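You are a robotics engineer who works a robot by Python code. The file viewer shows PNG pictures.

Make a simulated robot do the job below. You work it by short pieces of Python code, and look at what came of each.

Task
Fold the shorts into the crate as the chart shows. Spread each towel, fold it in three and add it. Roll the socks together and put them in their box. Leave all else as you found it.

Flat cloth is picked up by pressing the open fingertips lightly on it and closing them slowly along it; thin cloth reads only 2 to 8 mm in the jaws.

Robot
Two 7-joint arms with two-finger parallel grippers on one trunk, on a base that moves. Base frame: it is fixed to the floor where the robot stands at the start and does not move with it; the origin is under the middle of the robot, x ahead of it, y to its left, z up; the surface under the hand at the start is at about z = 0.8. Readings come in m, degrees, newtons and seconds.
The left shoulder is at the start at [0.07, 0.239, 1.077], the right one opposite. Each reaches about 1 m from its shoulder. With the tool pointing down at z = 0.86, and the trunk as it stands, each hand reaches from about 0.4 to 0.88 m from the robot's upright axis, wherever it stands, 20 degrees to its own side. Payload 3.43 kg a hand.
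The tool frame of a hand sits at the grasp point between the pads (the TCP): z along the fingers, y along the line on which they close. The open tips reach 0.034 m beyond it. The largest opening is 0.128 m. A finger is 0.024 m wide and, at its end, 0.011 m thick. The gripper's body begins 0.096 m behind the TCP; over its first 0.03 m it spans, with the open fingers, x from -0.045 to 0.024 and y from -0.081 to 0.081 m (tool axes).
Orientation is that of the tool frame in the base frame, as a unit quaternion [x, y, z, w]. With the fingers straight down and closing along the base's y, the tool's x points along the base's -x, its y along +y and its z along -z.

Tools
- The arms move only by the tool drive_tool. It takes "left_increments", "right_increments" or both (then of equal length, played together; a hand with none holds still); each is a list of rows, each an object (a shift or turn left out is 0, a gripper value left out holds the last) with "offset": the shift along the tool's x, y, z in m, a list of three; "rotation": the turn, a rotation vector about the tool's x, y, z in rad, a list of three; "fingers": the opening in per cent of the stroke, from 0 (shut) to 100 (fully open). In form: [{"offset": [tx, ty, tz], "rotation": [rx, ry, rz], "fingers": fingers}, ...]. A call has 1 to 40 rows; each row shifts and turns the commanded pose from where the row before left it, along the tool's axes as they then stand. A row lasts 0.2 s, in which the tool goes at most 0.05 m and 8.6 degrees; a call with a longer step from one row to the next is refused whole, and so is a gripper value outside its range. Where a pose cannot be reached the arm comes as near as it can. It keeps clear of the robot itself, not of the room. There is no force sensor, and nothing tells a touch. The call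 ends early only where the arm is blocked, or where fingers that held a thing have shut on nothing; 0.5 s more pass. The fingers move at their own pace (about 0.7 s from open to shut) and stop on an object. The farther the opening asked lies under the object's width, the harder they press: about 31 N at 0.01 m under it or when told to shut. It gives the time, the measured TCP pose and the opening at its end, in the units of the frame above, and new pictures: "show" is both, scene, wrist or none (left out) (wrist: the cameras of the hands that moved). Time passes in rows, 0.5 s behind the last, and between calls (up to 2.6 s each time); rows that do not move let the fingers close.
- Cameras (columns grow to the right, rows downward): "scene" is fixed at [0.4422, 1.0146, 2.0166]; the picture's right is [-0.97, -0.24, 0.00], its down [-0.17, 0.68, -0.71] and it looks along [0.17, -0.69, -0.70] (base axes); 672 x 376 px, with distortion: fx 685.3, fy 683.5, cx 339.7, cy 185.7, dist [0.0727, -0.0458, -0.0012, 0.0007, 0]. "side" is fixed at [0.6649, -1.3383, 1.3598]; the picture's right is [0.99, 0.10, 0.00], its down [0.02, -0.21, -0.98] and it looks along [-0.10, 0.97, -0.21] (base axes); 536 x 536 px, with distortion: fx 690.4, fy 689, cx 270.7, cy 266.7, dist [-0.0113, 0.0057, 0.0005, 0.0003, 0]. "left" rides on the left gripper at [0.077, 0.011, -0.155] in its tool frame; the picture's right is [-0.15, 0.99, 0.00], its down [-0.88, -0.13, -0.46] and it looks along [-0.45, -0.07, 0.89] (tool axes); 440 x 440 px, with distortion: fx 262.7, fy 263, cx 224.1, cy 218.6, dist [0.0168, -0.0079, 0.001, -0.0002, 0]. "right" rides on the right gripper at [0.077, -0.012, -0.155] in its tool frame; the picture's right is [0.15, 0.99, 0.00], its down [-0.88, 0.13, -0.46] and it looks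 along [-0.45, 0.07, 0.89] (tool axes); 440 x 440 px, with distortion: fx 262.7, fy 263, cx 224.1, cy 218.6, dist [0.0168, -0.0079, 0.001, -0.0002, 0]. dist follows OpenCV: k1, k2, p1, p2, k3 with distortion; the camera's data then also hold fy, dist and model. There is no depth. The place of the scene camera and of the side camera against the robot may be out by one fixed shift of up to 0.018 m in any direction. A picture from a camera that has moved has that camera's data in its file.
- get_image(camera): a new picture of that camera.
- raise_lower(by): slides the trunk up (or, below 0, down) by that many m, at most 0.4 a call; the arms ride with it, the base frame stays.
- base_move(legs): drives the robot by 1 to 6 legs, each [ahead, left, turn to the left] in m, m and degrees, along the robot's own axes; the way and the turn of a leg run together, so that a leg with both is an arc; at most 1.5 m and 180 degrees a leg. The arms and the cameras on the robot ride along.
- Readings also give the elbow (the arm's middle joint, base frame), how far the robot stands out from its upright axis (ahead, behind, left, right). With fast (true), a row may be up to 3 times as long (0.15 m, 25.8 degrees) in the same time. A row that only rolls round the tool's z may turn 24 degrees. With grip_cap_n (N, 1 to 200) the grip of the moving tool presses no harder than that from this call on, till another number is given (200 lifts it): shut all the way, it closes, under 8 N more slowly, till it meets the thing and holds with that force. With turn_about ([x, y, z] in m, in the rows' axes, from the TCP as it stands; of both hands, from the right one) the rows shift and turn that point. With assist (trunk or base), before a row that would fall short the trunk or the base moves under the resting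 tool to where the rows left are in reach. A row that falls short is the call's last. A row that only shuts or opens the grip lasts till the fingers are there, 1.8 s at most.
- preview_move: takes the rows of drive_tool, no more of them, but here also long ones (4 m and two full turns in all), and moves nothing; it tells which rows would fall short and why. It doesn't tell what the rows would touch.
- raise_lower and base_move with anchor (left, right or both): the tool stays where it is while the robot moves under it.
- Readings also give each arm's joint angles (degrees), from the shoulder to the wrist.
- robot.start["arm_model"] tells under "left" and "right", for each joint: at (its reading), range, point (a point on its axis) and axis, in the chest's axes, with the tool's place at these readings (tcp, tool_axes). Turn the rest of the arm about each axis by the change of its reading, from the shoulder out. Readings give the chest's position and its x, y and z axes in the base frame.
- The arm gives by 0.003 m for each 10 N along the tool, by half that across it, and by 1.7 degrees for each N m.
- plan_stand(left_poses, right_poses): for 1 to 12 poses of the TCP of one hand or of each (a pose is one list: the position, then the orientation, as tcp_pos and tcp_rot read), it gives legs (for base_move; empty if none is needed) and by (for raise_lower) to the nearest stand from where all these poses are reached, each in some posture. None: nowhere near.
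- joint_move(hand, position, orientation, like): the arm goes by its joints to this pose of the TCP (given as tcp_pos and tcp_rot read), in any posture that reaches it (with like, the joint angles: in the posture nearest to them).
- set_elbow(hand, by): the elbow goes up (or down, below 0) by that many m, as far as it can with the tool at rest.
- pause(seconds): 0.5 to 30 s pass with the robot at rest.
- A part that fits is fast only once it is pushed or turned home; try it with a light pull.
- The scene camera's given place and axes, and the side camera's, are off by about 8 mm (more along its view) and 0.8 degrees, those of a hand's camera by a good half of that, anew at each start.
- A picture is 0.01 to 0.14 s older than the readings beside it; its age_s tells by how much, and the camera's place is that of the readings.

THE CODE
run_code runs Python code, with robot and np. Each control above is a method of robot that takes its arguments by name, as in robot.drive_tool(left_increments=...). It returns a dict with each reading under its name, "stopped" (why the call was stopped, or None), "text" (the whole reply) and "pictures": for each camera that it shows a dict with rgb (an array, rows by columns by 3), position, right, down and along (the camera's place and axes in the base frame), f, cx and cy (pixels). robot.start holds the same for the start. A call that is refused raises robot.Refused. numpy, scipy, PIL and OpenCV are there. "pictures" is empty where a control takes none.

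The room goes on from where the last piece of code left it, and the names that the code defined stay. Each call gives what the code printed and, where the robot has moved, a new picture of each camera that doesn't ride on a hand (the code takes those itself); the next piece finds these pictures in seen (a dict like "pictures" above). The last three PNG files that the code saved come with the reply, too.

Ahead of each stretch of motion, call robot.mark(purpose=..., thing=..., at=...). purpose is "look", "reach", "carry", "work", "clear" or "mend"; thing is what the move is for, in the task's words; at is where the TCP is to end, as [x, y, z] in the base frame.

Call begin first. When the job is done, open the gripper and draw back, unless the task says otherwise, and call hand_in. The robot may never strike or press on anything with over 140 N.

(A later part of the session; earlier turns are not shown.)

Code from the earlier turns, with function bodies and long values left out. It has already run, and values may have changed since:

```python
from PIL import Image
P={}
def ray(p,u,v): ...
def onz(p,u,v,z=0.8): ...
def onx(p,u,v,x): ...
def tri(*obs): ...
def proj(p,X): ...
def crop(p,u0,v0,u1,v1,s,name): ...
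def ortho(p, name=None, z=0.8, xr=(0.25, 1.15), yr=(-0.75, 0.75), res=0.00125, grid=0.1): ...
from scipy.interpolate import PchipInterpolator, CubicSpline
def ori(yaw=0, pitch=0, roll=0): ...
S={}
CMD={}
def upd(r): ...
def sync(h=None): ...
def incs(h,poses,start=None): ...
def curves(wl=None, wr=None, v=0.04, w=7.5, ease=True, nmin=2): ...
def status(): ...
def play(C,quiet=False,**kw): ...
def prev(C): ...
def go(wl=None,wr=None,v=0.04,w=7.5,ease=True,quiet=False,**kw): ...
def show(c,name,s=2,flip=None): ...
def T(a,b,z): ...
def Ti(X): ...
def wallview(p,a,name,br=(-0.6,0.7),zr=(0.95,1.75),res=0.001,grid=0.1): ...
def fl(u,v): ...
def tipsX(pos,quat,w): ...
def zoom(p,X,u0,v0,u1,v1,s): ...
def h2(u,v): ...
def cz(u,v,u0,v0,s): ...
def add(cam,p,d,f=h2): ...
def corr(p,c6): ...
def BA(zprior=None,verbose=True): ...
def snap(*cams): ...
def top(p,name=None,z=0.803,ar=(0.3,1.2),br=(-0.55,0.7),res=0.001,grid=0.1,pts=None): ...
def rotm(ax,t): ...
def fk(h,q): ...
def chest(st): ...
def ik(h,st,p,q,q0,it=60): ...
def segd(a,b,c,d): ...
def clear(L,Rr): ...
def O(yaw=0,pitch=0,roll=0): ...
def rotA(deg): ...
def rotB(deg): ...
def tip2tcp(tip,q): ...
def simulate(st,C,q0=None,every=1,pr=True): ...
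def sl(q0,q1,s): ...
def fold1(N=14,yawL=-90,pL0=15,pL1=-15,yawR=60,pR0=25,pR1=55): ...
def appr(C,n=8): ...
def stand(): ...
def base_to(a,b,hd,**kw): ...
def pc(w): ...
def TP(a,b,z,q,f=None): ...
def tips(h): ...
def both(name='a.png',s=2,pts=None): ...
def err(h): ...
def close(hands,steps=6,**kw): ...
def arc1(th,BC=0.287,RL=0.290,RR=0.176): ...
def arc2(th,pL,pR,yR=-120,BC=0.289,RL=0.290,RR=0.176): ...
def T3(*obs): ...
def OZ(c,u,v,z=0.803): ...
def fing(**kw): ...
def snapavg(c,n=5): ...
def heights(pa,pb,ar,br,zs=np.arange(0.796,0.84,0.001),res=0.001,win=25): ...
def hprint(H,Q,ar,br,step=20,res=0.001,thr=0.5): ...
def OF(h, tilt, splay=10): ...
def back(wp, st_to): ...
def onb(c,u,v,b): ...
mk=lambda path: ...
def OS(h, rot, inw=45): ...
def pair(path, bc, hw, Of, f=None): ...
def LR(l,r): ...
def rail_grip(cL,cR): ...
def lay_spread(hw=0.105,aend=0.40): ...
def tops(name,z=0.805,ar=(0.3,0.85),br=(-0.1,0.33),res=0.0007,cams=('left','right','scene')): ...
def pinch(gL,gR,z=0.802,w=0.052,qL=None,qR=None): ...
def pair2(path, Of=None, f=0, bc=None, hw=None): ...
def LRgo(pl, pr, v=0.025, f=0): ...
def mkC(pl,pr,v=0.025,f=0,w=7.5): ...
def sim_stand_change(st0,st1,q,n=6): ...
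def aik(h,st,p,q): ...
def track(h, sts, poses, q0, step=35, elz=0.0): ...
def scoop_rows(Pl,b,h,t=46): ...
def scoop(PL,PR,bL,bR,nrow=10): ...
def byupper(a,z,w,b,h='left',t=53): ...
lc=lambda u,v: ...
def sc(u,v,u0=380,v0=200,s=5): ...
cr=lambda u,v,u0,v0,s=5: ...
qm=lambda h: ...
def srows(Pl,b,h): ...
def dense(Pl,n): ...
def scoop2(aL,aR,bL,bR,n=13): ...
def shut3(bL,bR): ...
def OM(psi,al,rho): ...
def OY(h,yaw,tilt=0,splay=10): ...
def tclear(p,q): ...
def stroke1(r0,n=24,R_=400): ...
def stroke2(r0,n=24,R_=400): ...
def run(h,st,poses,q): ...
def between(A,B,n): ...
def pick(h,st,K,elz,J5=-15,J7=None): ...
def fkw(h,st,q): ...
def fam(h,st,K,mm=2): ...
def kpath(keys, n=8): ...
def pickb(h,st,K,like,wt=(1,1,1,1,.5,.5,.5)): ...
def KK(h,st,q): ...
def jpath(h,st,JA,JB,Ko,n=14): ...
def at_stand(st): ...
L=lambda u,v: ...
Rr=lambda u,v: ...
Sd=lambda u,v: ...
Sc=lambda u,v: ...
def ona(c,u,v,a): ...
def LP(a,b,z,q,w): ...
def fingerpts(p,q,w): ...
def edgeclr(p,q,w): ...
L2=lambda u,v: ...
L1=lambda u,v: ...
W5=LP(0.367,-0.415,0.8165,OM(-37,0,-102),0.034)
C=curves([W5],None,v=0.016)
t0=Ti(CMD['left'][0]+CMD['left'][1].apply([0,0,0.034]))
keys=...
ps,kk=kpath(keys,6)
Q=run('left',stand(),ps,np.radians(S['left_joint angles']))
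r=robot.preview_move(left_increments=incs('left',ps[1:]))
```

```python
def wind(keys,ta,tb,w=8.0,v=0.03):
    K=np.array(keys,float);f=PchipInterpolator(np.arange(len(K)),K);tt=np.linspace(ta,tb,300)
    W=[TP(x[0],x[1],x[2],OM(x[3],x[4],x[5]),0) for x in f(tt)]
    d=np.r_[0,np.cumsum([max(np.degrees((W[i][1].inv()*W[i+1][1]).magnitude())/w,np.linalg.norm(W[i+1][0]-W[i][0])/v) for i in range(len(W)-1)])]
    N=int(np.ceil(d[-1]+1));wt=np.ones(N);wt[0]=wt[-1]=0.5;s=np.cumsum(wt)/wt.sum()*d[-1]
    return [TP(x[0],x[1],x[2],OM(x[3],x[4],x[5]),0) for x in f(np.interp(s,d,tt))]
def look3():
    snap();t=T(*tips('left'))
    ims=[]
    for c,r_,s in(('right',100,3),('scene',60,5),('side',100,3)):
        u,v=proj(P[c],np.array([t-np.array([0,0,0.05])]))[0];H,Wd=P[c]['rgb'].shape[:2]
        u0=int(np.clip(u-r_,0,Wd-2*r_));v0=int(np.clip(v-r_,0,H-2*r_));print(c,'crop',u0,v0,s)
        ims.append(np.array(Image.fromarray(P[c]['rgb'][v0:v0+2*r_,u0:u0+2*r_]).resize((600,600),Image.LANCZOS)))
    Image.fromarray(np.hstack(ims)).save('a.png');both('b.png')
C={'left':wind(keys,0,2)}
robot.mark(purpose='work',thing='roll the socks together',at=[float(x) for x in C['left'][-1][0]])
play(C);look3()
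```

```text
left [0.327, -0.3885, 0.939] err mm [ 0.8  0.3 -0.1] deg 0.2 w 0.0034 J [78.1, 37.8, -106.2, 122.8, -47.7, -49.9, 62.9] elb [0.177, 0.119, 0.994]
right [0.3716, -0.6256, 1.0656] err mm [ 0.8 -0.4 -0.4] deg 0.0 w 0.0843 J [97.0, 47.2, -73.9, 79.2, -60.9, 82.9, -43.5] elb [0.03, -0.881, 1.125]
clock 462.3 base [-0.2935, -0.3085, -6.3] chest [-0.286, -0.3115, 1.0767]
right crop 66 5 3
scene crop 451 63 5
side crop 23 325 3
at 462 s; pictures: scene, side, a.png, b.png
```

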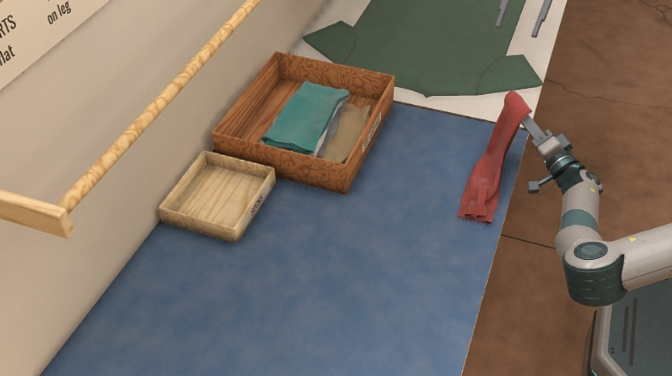

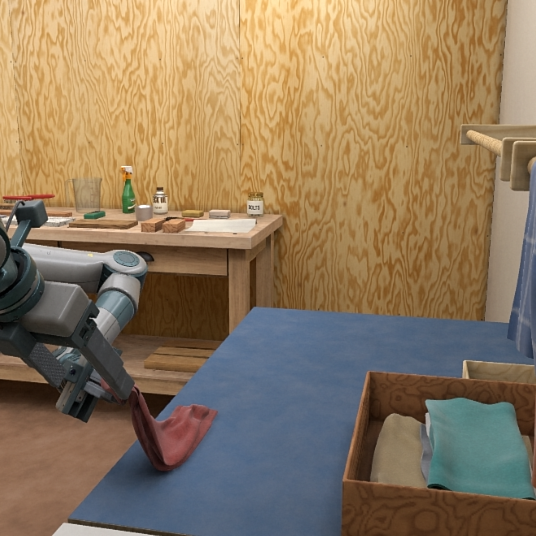

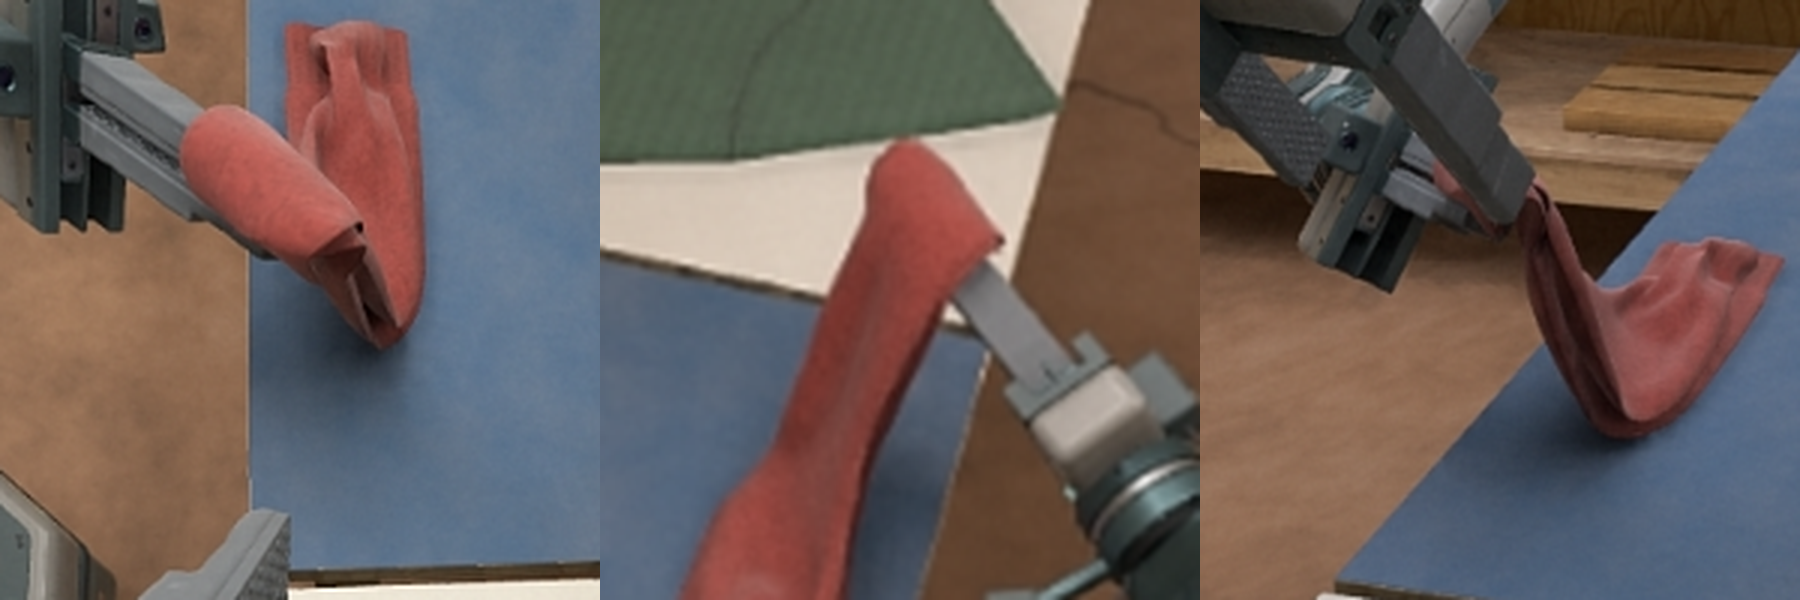

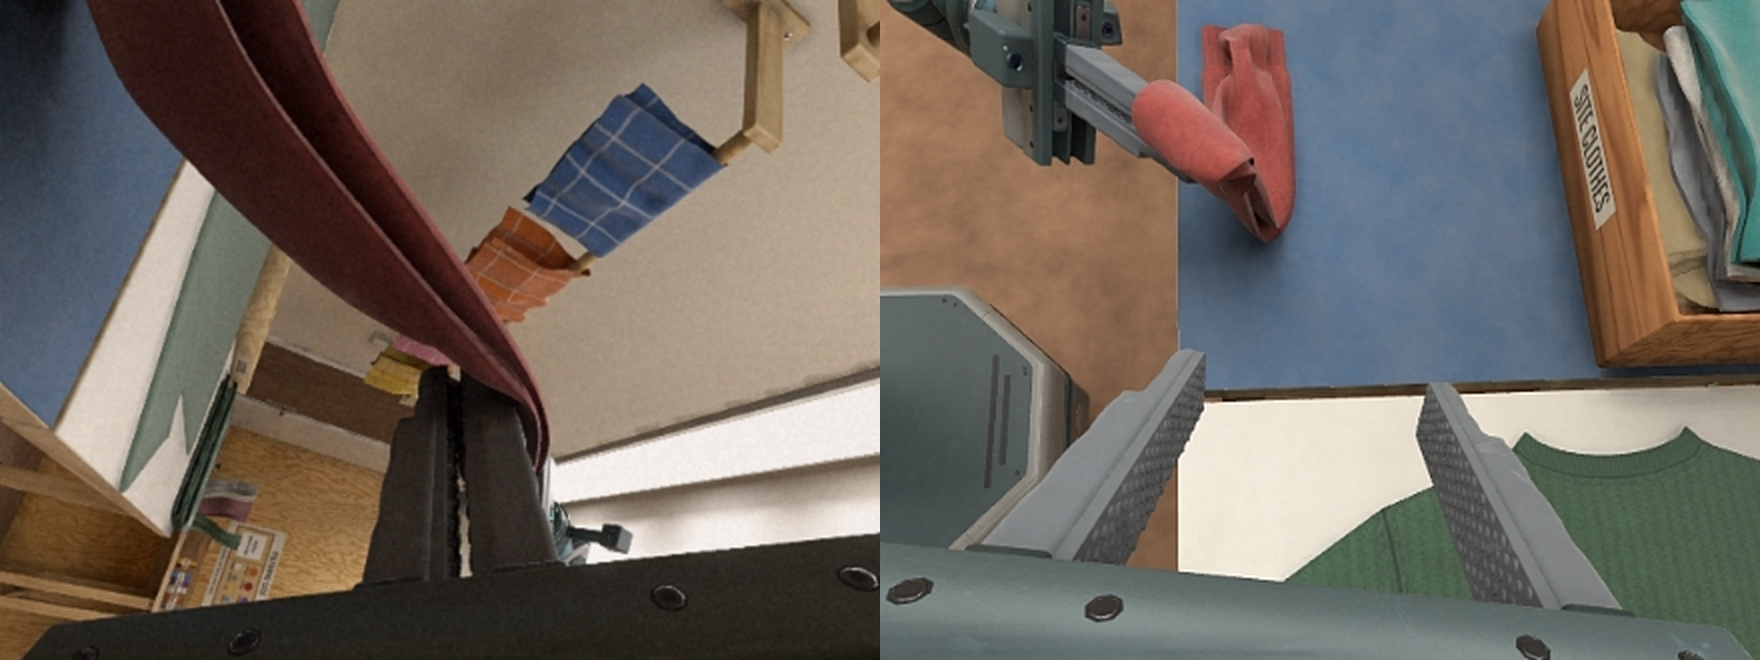

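```python
keys=[(0.39,-0.375,0.945,-45,-10,-235),(0.40,-0.365,0.975,-66,-8,-275),(0.415,-0.355,1.025,-88,-1,-335),(0.425,-0.35,1.06,-96,5,-420),(0.43,-0.35,1.045,-98,16,-510),(0.44,-0.35,1.02,-96,22,-600)]
ps,kk=kpath(keys,6)
Q=run('left',stand(),ps,np.radians(S['left_joint angles']))
for i in range(0,len(Q),2): print(i,kk[i].round(2),np.degrees(Q[i][0]).round().astype(int),Ti(Q[i][1]['el']).round(2),'tc %.3f'%tclear(*ps[i][:2]))
print(len(Q),len(ps))
r=robot.preview_move(left_increments=incs('left',ps[1:]));print(r['text'])
```

```text
0 [   0.39   -0.38    0.94  -45.    -10.   -235.  ] [  78   37 -106  121  -48  -49   64] [0.16 0.13 0.99] tc 0.055
2 [   0.39   -0.37    0.95  -51.89   -9.71 -246.26] [  81   40 -107  118  -57  -40   65] [0.15 0.15 1.01] tc 0.059
4 [   0.4    -0.37    0.96  -58.89   -8.98 -259.74] [  83   42 -107  114  -71  -31   68] [0.15 0.16 1.03] tc 0.057
6 [   0.4    -0.36    0.98  -66.     -8.   -275.  ] [  86   42 -107  109  -93  -26   79] [0.15 0.17 1.04] tc 0.069
8 [   0.4    -0.36    0.99  -74.02   -6.2  -292.46] [  93   41 -114  102 -117  -30   91] [0.15 0.16 1.09] tc 0.084
10 [   0.41   -0.36    1.01  -82.15   -3.54 -312.58] [ 100   38 -120   95 -133  -39   92] [0.16 0.14 1.12] tc 0.118
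12 [   0.42   -0.36    1.02  -88.     -1.   -335.  ] [ 102   36 -120   88 -144  -46   83] [0.17 0.13 1.14] tc 0.163
14 [   0.42   -0.35    1.04  -91.58    0.94 -360.98] [ 102   35 -116   83 -153  -49   66] [0.17 0.12 1.14] tc 0.195
16 [   0.42   -0.35    1.05  -94.32    2.77 -390.22] [ 100   34 -111   79 -162  -53   46] [0.18 0.12 1.13] tc 0.196
18 [   0.42   -0.35    1.06  -96.      5.   -420.  ] [ 102   33 -112   76 -164  -56   19] [0.18 0.11 1.15] tc 0.186
20 [   0.43   -0.35    1.06  -96.99    8.43 -449.62] [ 105   31 -116   75 -164  -58  -10] [0.18 0.1  1.16] tc 0.194
22 [   0.43   -0.35    1.05  -97.72   12.57 -479.81] [ 108   29 -120   73 -164  -59  -39] [0.18 0.08 1.18] tc 0.196
24 [   0.43   -0.35    1.04  -98.     16.   -510.  ] [ 110   28 -124   72 -164  -60  -69] [0.18 0.07 1.2 ] tc 0.193
26 [   0.43   -0.35    1.04  -97.78   18.45 -540.  ] [ 112   26 -126   72 -164  -60  -99] [0.18 0.07 1.21] tc 0.198
28 [   0.44   -0.35    1.03  -97.11   20.5  -570.  ] [ 113   26 -128   72 -164  -59 -129] [0.18 0.06 1.21] tc 0.204
30 [   0.44   -0.35    1.02  -96.     22.   -600.  ] [ 113   25 -130   72 -164  -57 -159] [0.18 0.06 1.22] tc 0.189
31 31
every row is in reach
at 462 s; pictures: scene, side
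```

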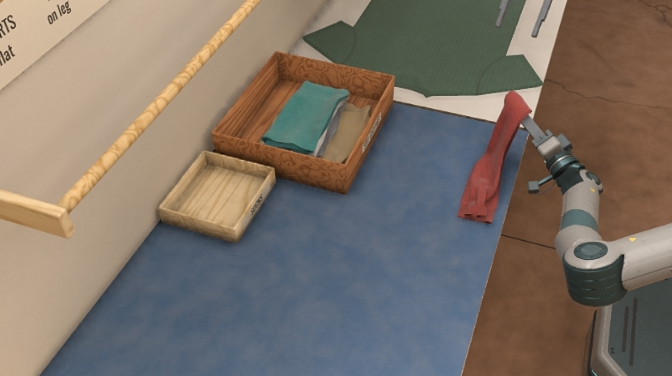

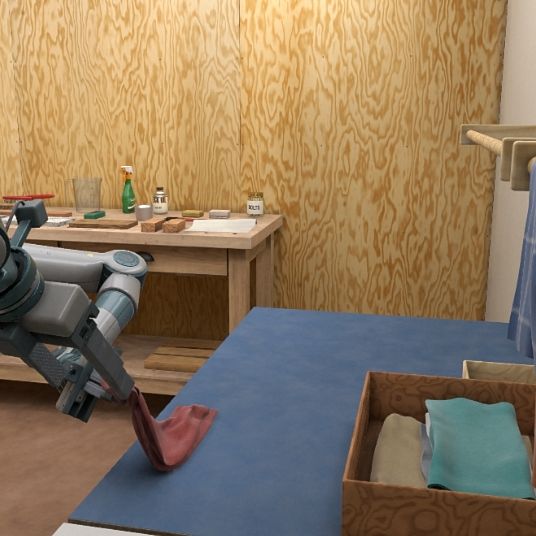

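```python
C={'left':wind(keys,0,2.5)}
robot.mark(purpose='work',thing='roll the socks together',at=[float(x) for x in C['left'][-1][0]])
play(C);look3()
```

```text
left [0.3871, -0.3612, 1.0481] err mm [ 1.4  0.3 -0.6] deg 0.1 w 0.0034 J [105.2, 34.3, -119.4, 83.6, -151.4, -51.3, 52.0] elb [0.188, 0.098, 1.158]
right [0.3718, -0.6253, 1.0653] err mm [ 1.  -0.1 -0.7] deg 0.0 w 0.0843 J [97.1, 47.2, -73.9, 79.3, -60.9, 82.9, -43.4] elb [0.03, -0.881, 1.124]
clock 466.7 base [-0.2935, -0.3085, -6.3] chest [-0.2854, -0.3114, 1.0762]
right crop 84 0 3
scene crop 444 34 5
side crop 46 257 3
at 467 s; pictures: scene, side, a.png, b.png
```

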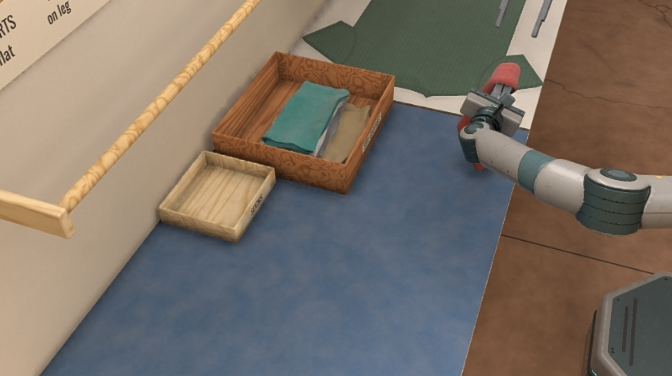

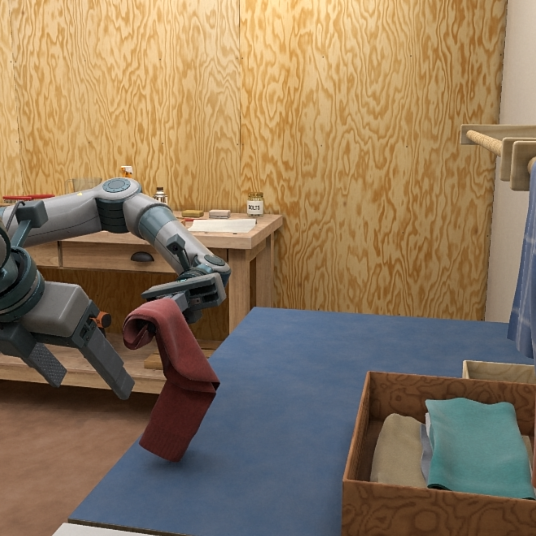

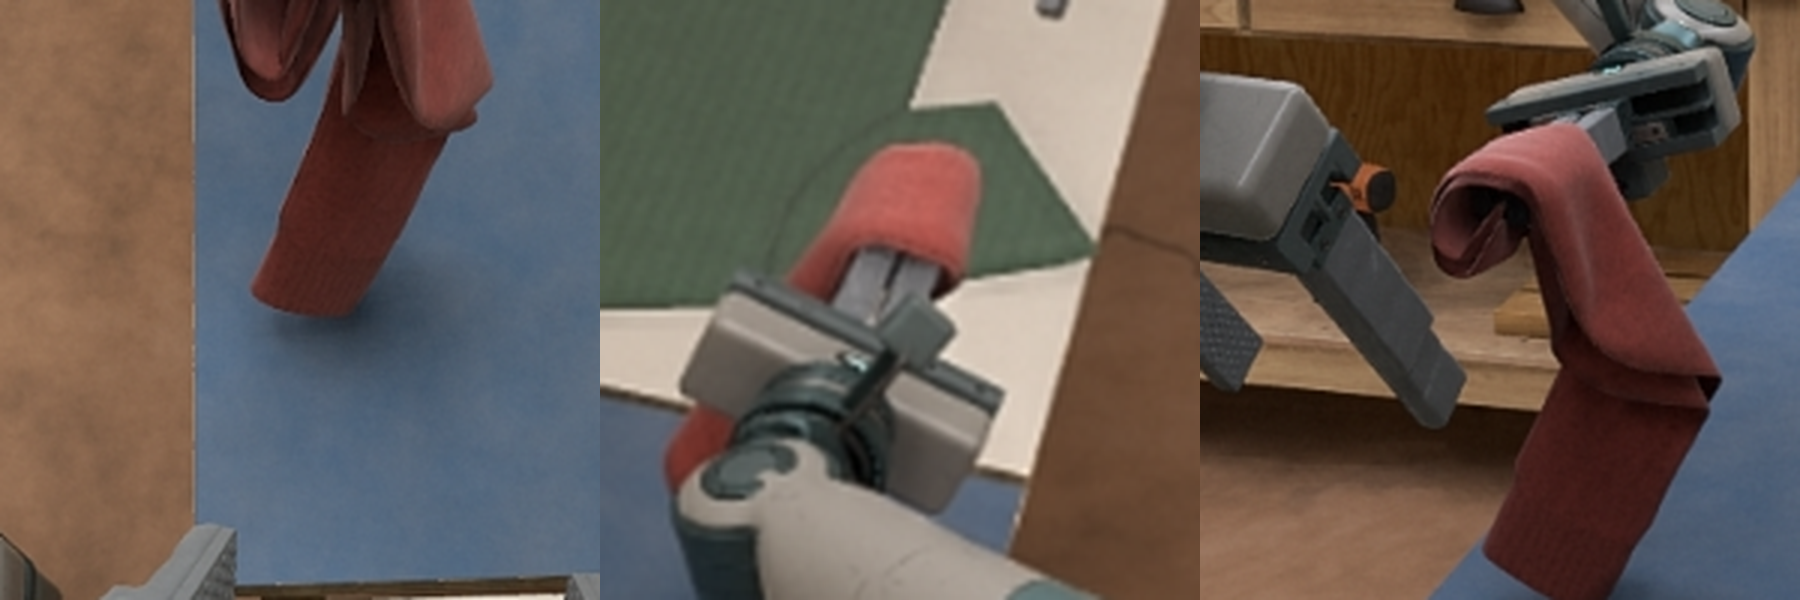

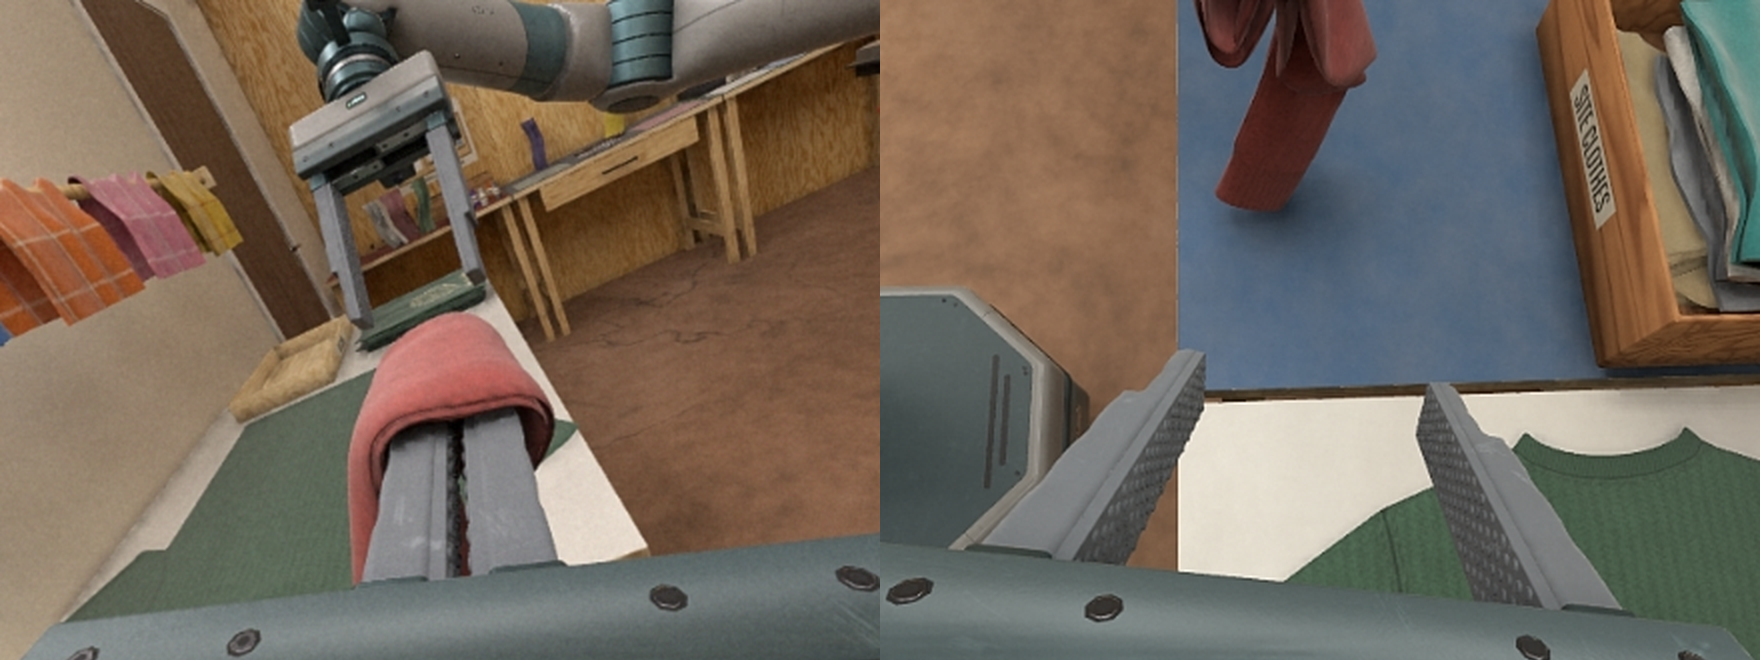

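```python
snap()
crop(P['side'],100,260,260,480,5,'a.png')
im=np.array(Image.fromarray(P['left']['rgb']).resize((880,880),Image.LANCZOS));Image.fromarray(im).save('b.png')
crop(P['right'],140,0,270,130,7,'c.png');print(tips('left'))
```

```text
[ 0.4221 -0.3512  1.047 ]
at 468 s; pictures: a.png, b.png, c.png
```

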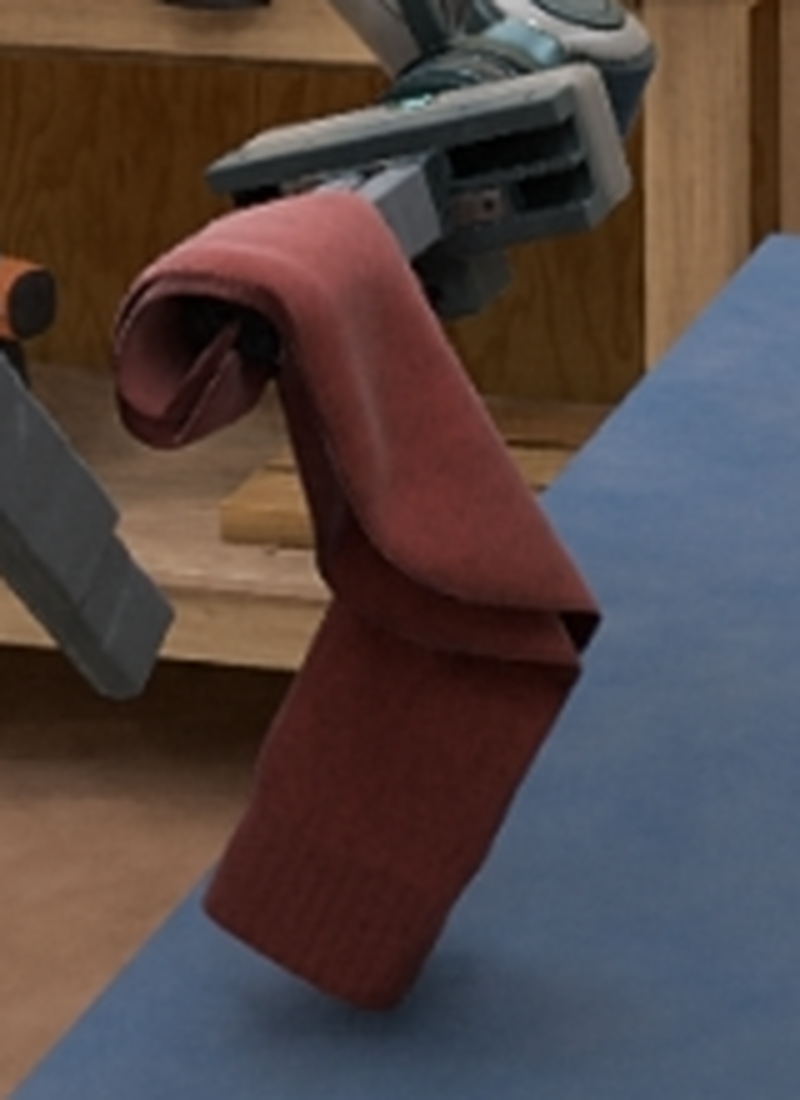

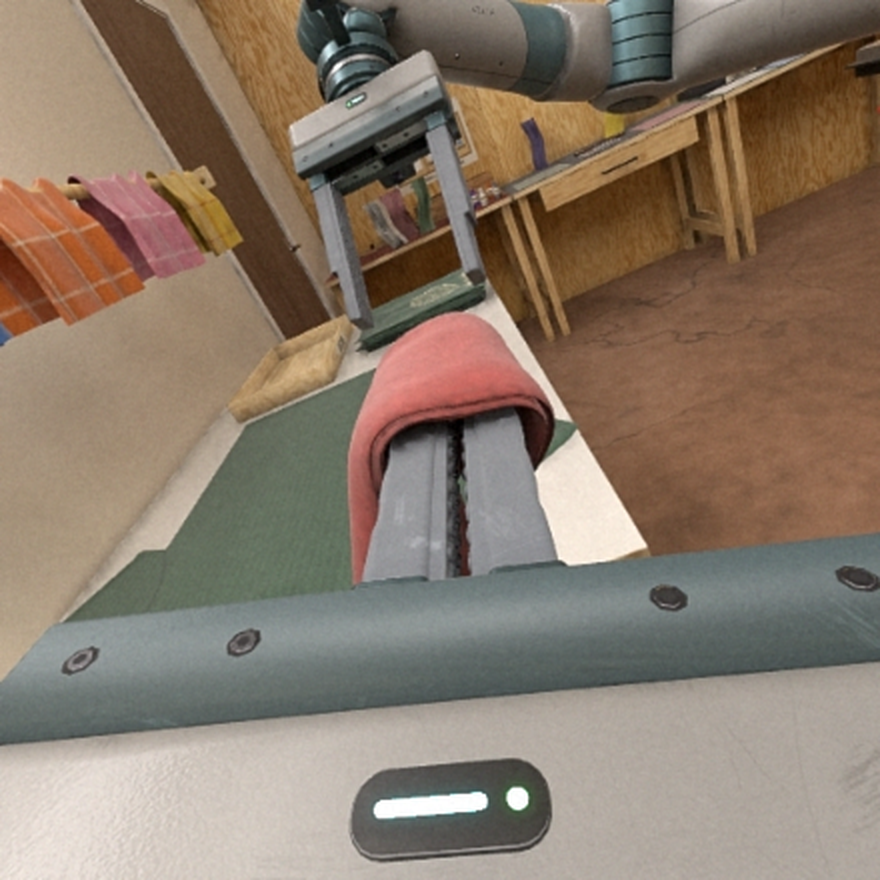

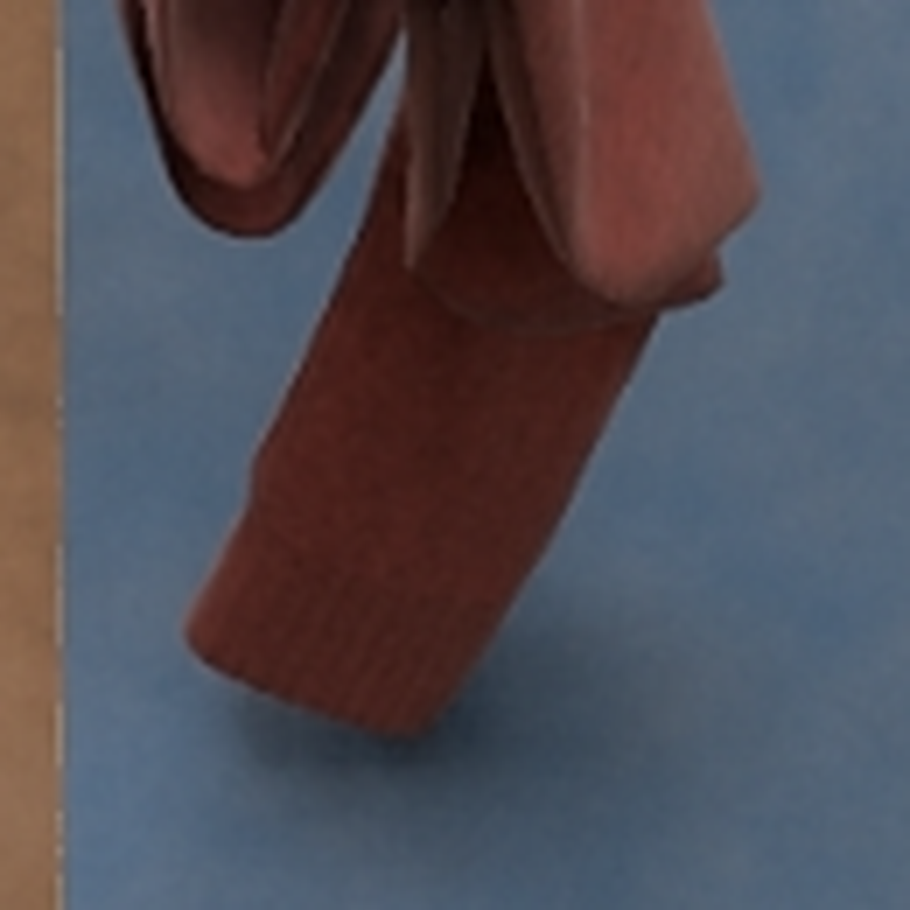

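```python
Sd=lambda u,v:(P['side'],)+cr(u,v,100,260,5);Rr=lambda u,v:(P['right'],)+cr(u,v,140,0,7)
for n,a,b in[('kink out',(600,615),(760,190)),('kink in',(578,668),(722,280)),('cuff outer',(395,1008),(430,735)),('cuff inner',(205,908),(187,635)),('heel in',(325,585),(410,265)),('heel out',(365,530),(570,255)),('rib inner',(258,775),(252,485)),('loop',(165,447),(250,238))]:
    print(n,T3(Sd(*a),Rr(*b)))
crop(P['scene'],440,50,540,190,7,'a.png')
```

```text
kink out (array([ 0.5121, -0.2751,  0.9335]), [0.0003, 0.0003])
kink in (array([ 0.5064, -0.2805,  0.9175]), [0.0, 0.0])
cuff outer (array([ 0.4472, -0.3032,  0.803 ]), [0.0031, 0.0031])
cuff inner (array([ 0.3847, -0.2983,  0.8308]), [0.0002, 0.0002])
heel in (array([ 0.4385, -0.3205,  0.9557]), [0.0003, 0.0003])
heel out (array([ 0.4631, -0.351 ,  0.9869]), [0.0001, 0.0001])
rib inner (array([ 0.4047, -0.2982,  0.8792]), [0.0, 0.0])
loop (array([ 0.4141, -0.3833,  1.0192]), [0.0015, 0.0015])
at 468 s; pictures: a.png
```

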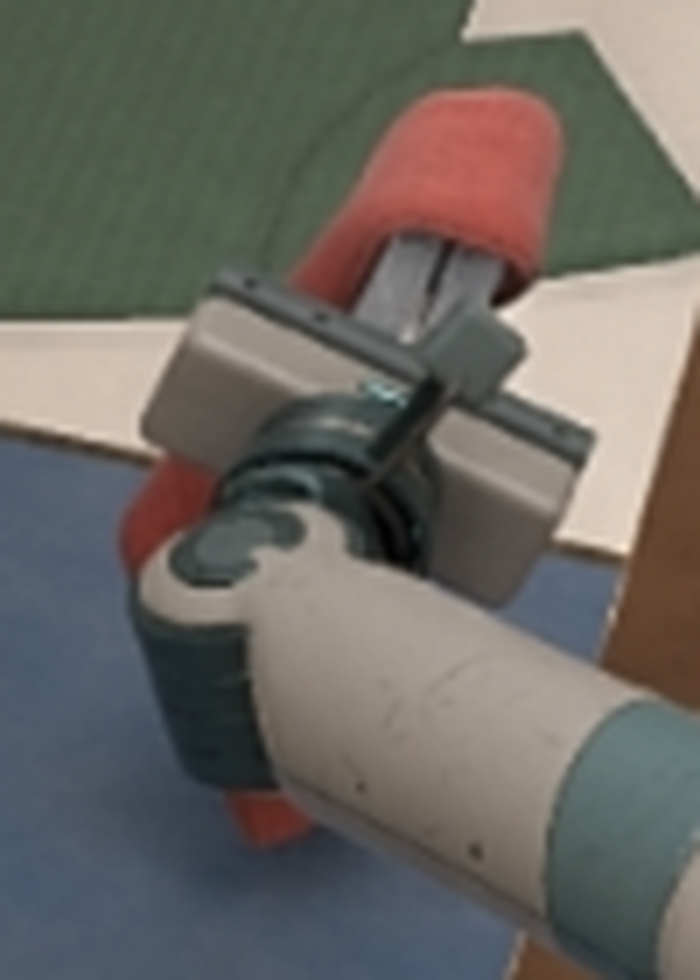

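```python
C={'left':wind(keys,2.5,3.2)}
robot.mark(purpose='work',thing='roll the socks together',at=[float(x) for x in C['left'][-1][0]])
play(C);snap();crop(P['side'],100,260,260,480,4,'a.png');both('b.png')
```

```text
left [0.3942, -0.3608, 1.0624] err mm [ 0.8  0.3 -0.7] deg 0.4 w 0.0031 J [109.1, 31.2, -122.6, 78.1, -155.5, -57.0, -4.1] elb [0.19, 0.078, 1.185]
right [0.3717, -0.6253, 1.0654] err mm [ 0.9 -0.1 -0.6] deg 0.0 w 0.0843 J [97.1, 47.2, -73.9, 79.3, -60.9, 82.9, -43.4] elb [0.03, -0.881, 1.124]
clock 470.0 base [-0.2935, -0.3085, -6.3] chest [-0.2855, -0.3115, 1.0764]
at 471 s; pictures: scene, side, a.png, b.png
```

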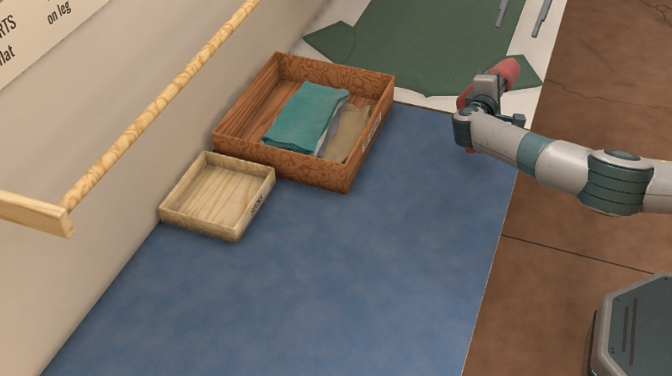

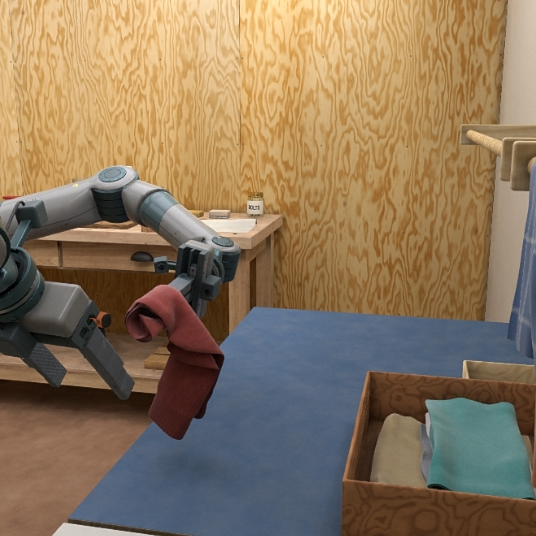

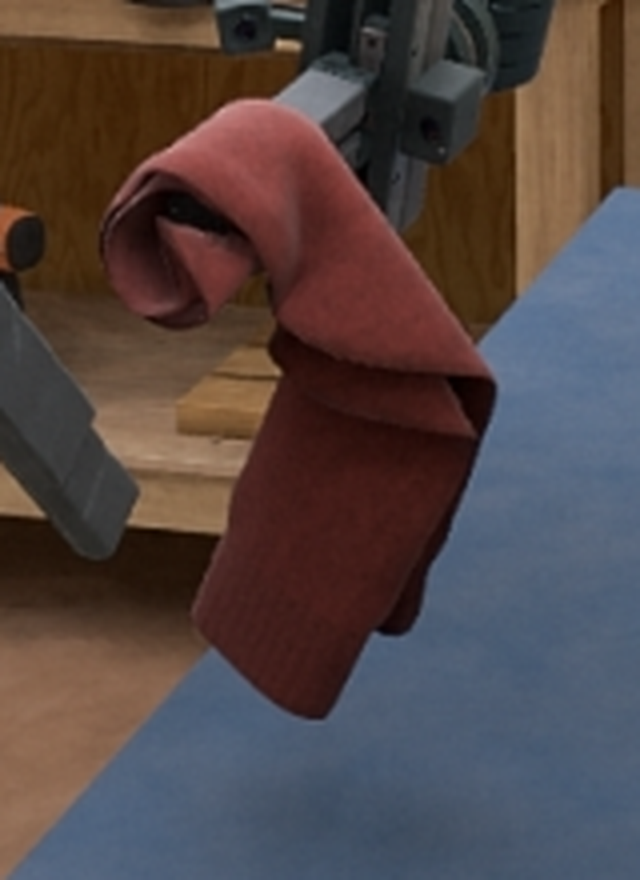

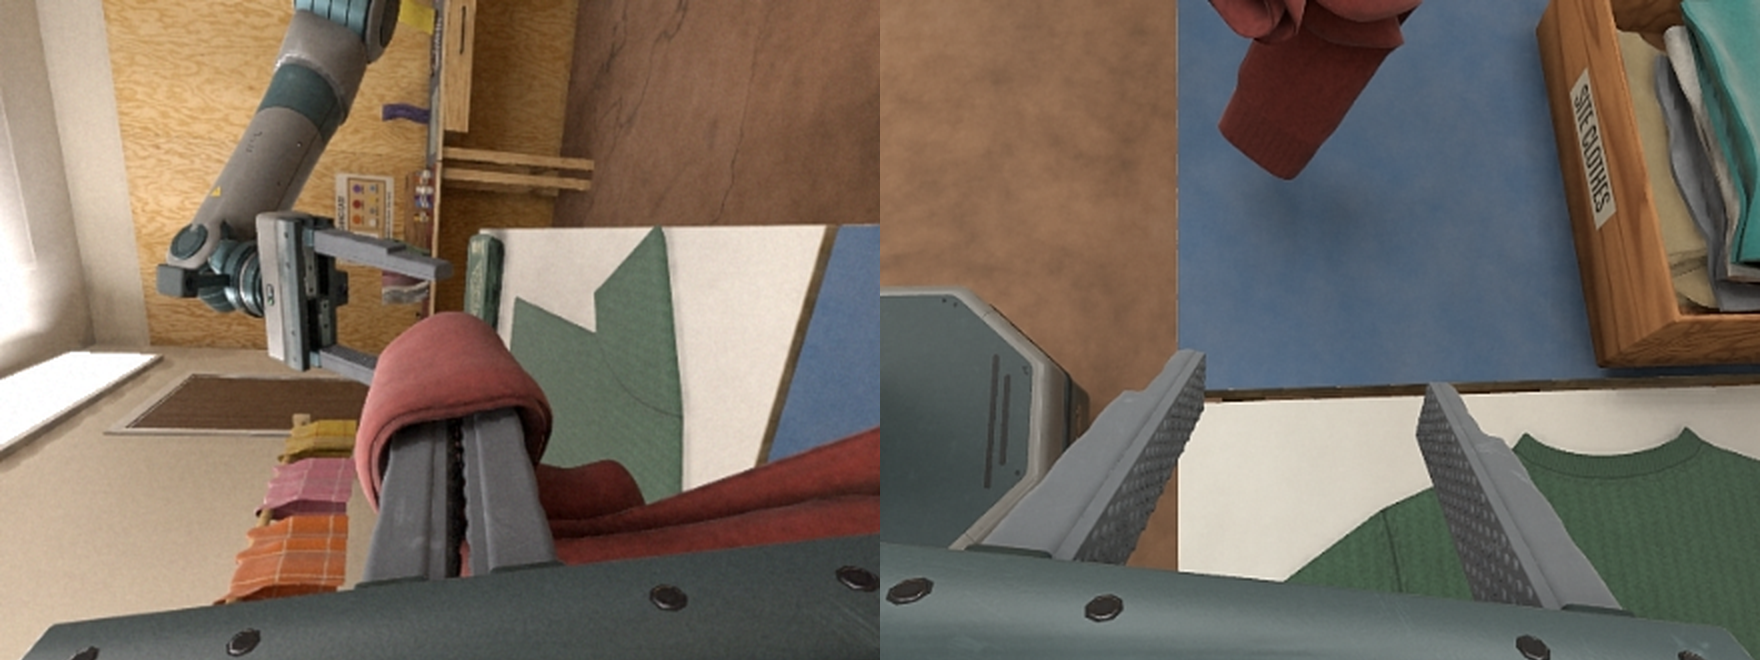

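```python
snap();crop(P['side'],110,270,250,450,6,'a.png');crop(P['right'],150,0,290,110,7,'b.png');crop(P['scene'],440,45,540,165,7,'c.png');print(tips('left'))
```

```text
[ 0.4271 -0.3497  1.0583]
at 471 s; pictures: a.png, b.png, c.png
```

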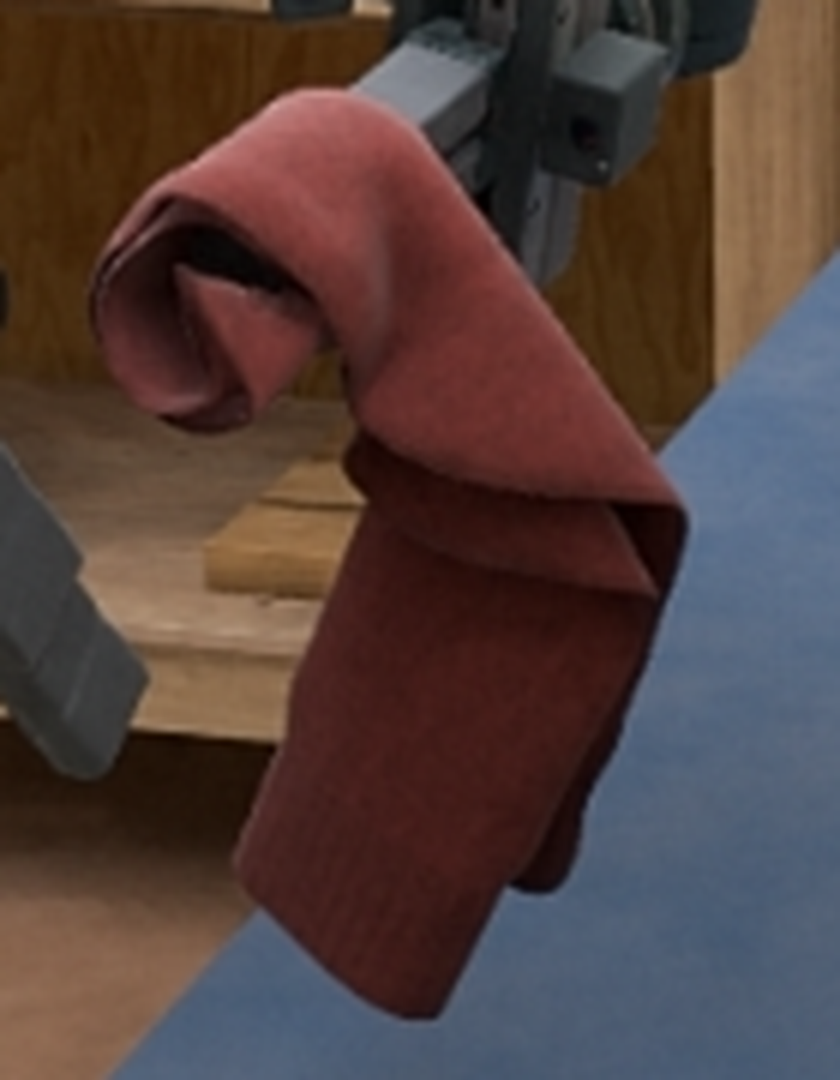

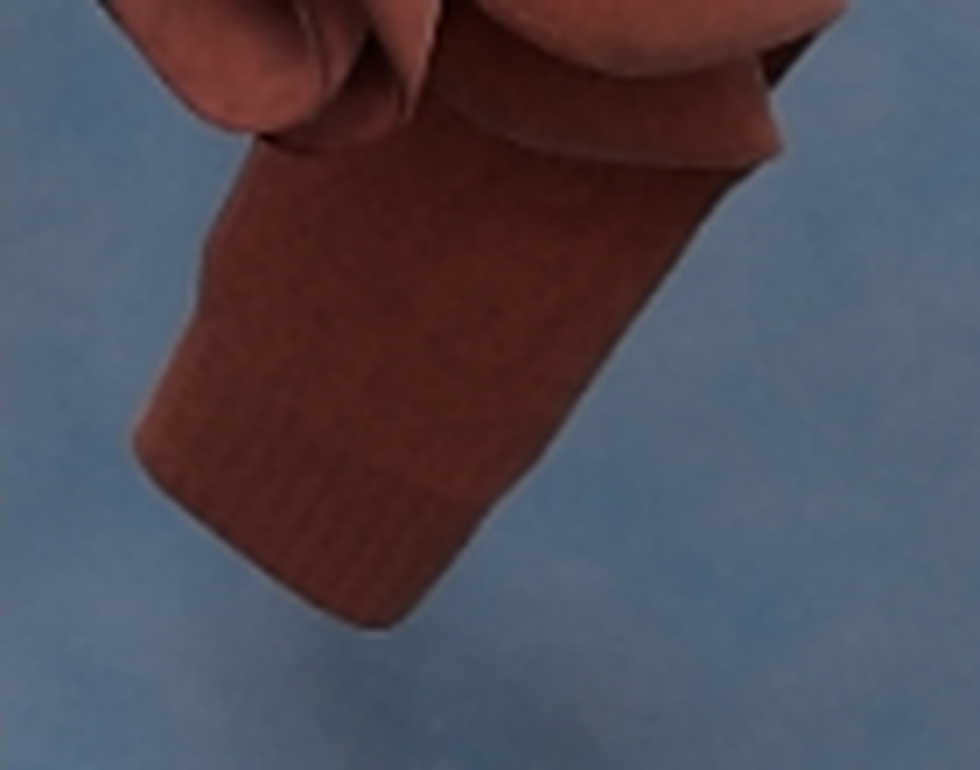

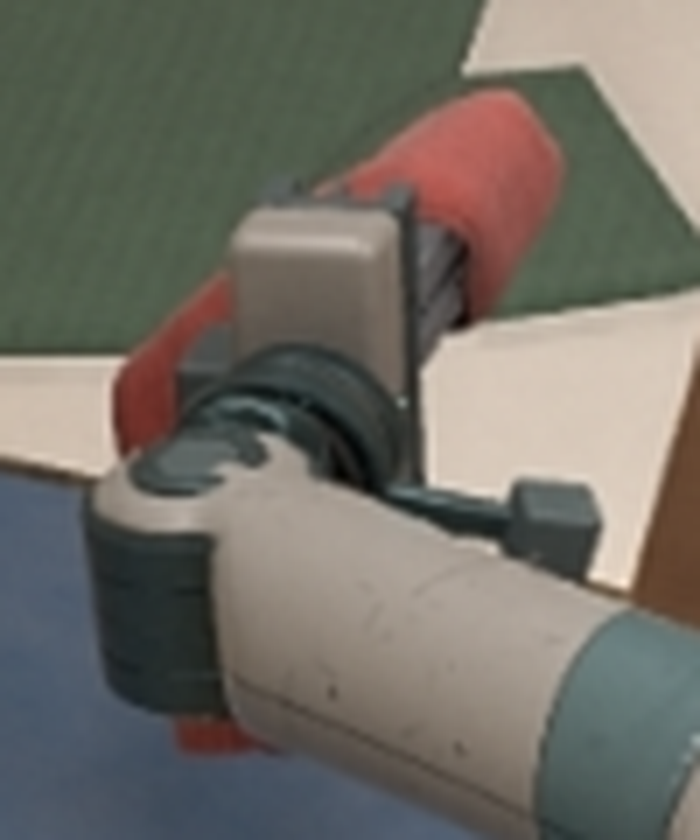

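```python
Sd=lambda u,v:(P['side'],)+cr(u,v,110,270,6);Rr=lambda u,v:(P['right'],)+cr(u,v,150,0,7);Sc=lambda u,v:(P['scene'],)+cr(u,v,440,45,7)
for n,a,b in[('kink out',(685,510),(845,5)),('kink in',(657,597),(783,150)),('cuff outer',(432,1018),(390,628)),('cuff inner',(235,862),(133,440)),('rib inner',(285,725),(200,280)),('loop',(200,432),(255,133)),('heel in',(345,465),(410,120))]:
    print(n,T3(Sd(*a),Rr(*b)))
print('kink out',T3(Sd(685,510),Sc(115,400)),'upper cuff',T3(Sd(545,890),Sc(182,750)))
def onb2(u,v,b): return onb(P['side'],*cr(u,v,110,270,6),b)
print(onb2(545,890,-0.27),onb2(320,90,-0.30))
```

```text
kink out (array([ 0.5264, -0.2997,  0.99  ]), [0.0006, 0.0006])
kink in (array([ 0.5203, -0.305 ,  0.9681]), [0.0005, 0.0005])
cuff outer (array([ 0.4537, -0.3023,  0.8419]), [0.0025, 0.0025])
cuff inner (array([ 0.3936, -0.281 ,  0.8728]), [0.0002, 0.0002])
rib inner (array([ 0.4111, -0.2832,  0.9156]), [0.0011, 0.0011])
loop (array([ 0.4256, -0.3736,  1.0274]), [0.0022, 0.0022])
heel in (array([ 0.4505, -0.347 ,  1.01  ]), [0.0043, 0.0043])
kink out (array([ 0.5258, -0.2954,  0.9889]), [0.0002, 0.0002]) upper cuff (array([ 0.4784, -0.2661,  0.8657]), [0.0021, 0.0021])
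[ 0.4775 -0.27    0.8677] [ 0.4327 -0.3     1.0958]
at 471 s; pictures: none, as the robot has not moved
```

```python
k0=PchipInterpolator(np.arange(6),np.array(keys,float))(3.2);print(k0)
keys2=[tuple(k0),(0.43,-0.35,1.04,-98,20,-510),(0.435,-0.35,1.01,-98,28,-600)]
ps,kk=kpath(keys2,6)
Q=run('left',stand(),ps,np.radians(S['left_joint angles']))
for i in range(0,len(Q),2): print(i,kk[i].round(2),np.degrees(Q[i][0]).round().astype(int),Ti(Q[i][1]['el']).round(2))
r=robot.preview_move(left_increments=incs('left',ps[1:]));print(r['text'])
C={'left':wind(keys2,0,1)}
if 'every row' in prev(C)['text']:
    robot.mark(purpose='work',thing='roll the socks together',at=[float(x) for x in C['left'][-1][0]])
    play(C);snap();crop(P['side'],100,250,270,450,5,'a.png');both('b.png');crop(P['scene'],430,45,550,165,6,'c.png')
```

```text
[   0.42616      -0.35          1.05904     -96.6176        6.88941176
 -437.67085714]
0 [   0.43   -0.35    1.06  -96.62    6.89 -437.67] [ 108   30 -123   75 -155  -59   -4] [0.18 0.09 1.18]
2 [   0.43   -0.35    1.05  -97.28   11.87 -459.89] [ 108   30 -120   74 -163  -58  -20] [0.18 0.09 1.18]
4 [   0.43   -0.35    1.05  -97.8    16.29 -484.07] [ 111   28 -124   73 -164  -59  -43] [0.18 0.08 1.2 ]
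6 [   0.43   -0.35    1.04  -98.     20.   -510.  ] [ 113   26 -128   72 -164  -60  -69] [0.18 0.06 1.22]
8 [   0.43   -0.35    1.03  -98.     23.14 -537.89] [ 115   24 -131   72 -164  -60  -97] [0.18 0.05 1.23]
10 [   0.43   -0.35    1.02  -98.     25.86 -567.97] [ 116   23 -133   72 -164  -60 -127] [0.18 0.04 1.24]
12 [   0.44   -0.35    1.01  -98.     28.   -600.  ] [ 116   22 -135   71 -164  -59 -159] [0.18 0.04 1.24]
every row is in reach
11 rows: every row is in reach
left [0.3985, -0.3631, 1.0514] err mm [ 1.   0.3 -0.2] deg 0.2 w 0.0031 J [115.4, 26.4, -129.8, 75.0, -162.0, -58.7, -70.3] elb [0.187, 0.048, 1.227]
right [0.3718, -0.6254, 1.0653] err mm [ 1.  -0.2 -0.7] deg 0.0 w 0.0843 J [97.1, 47.2, -73.9, 79.3, -60.9, 82.9, -43.4] elb [0.03, -0.881, 1.124]
clock 473.9 base [-0.2935, -0.3085, -6.3] chest [-0.2854, -0.3116, 1.0764]
at 474 s; pictures: scene, side, a.png, b.png, c.png
```

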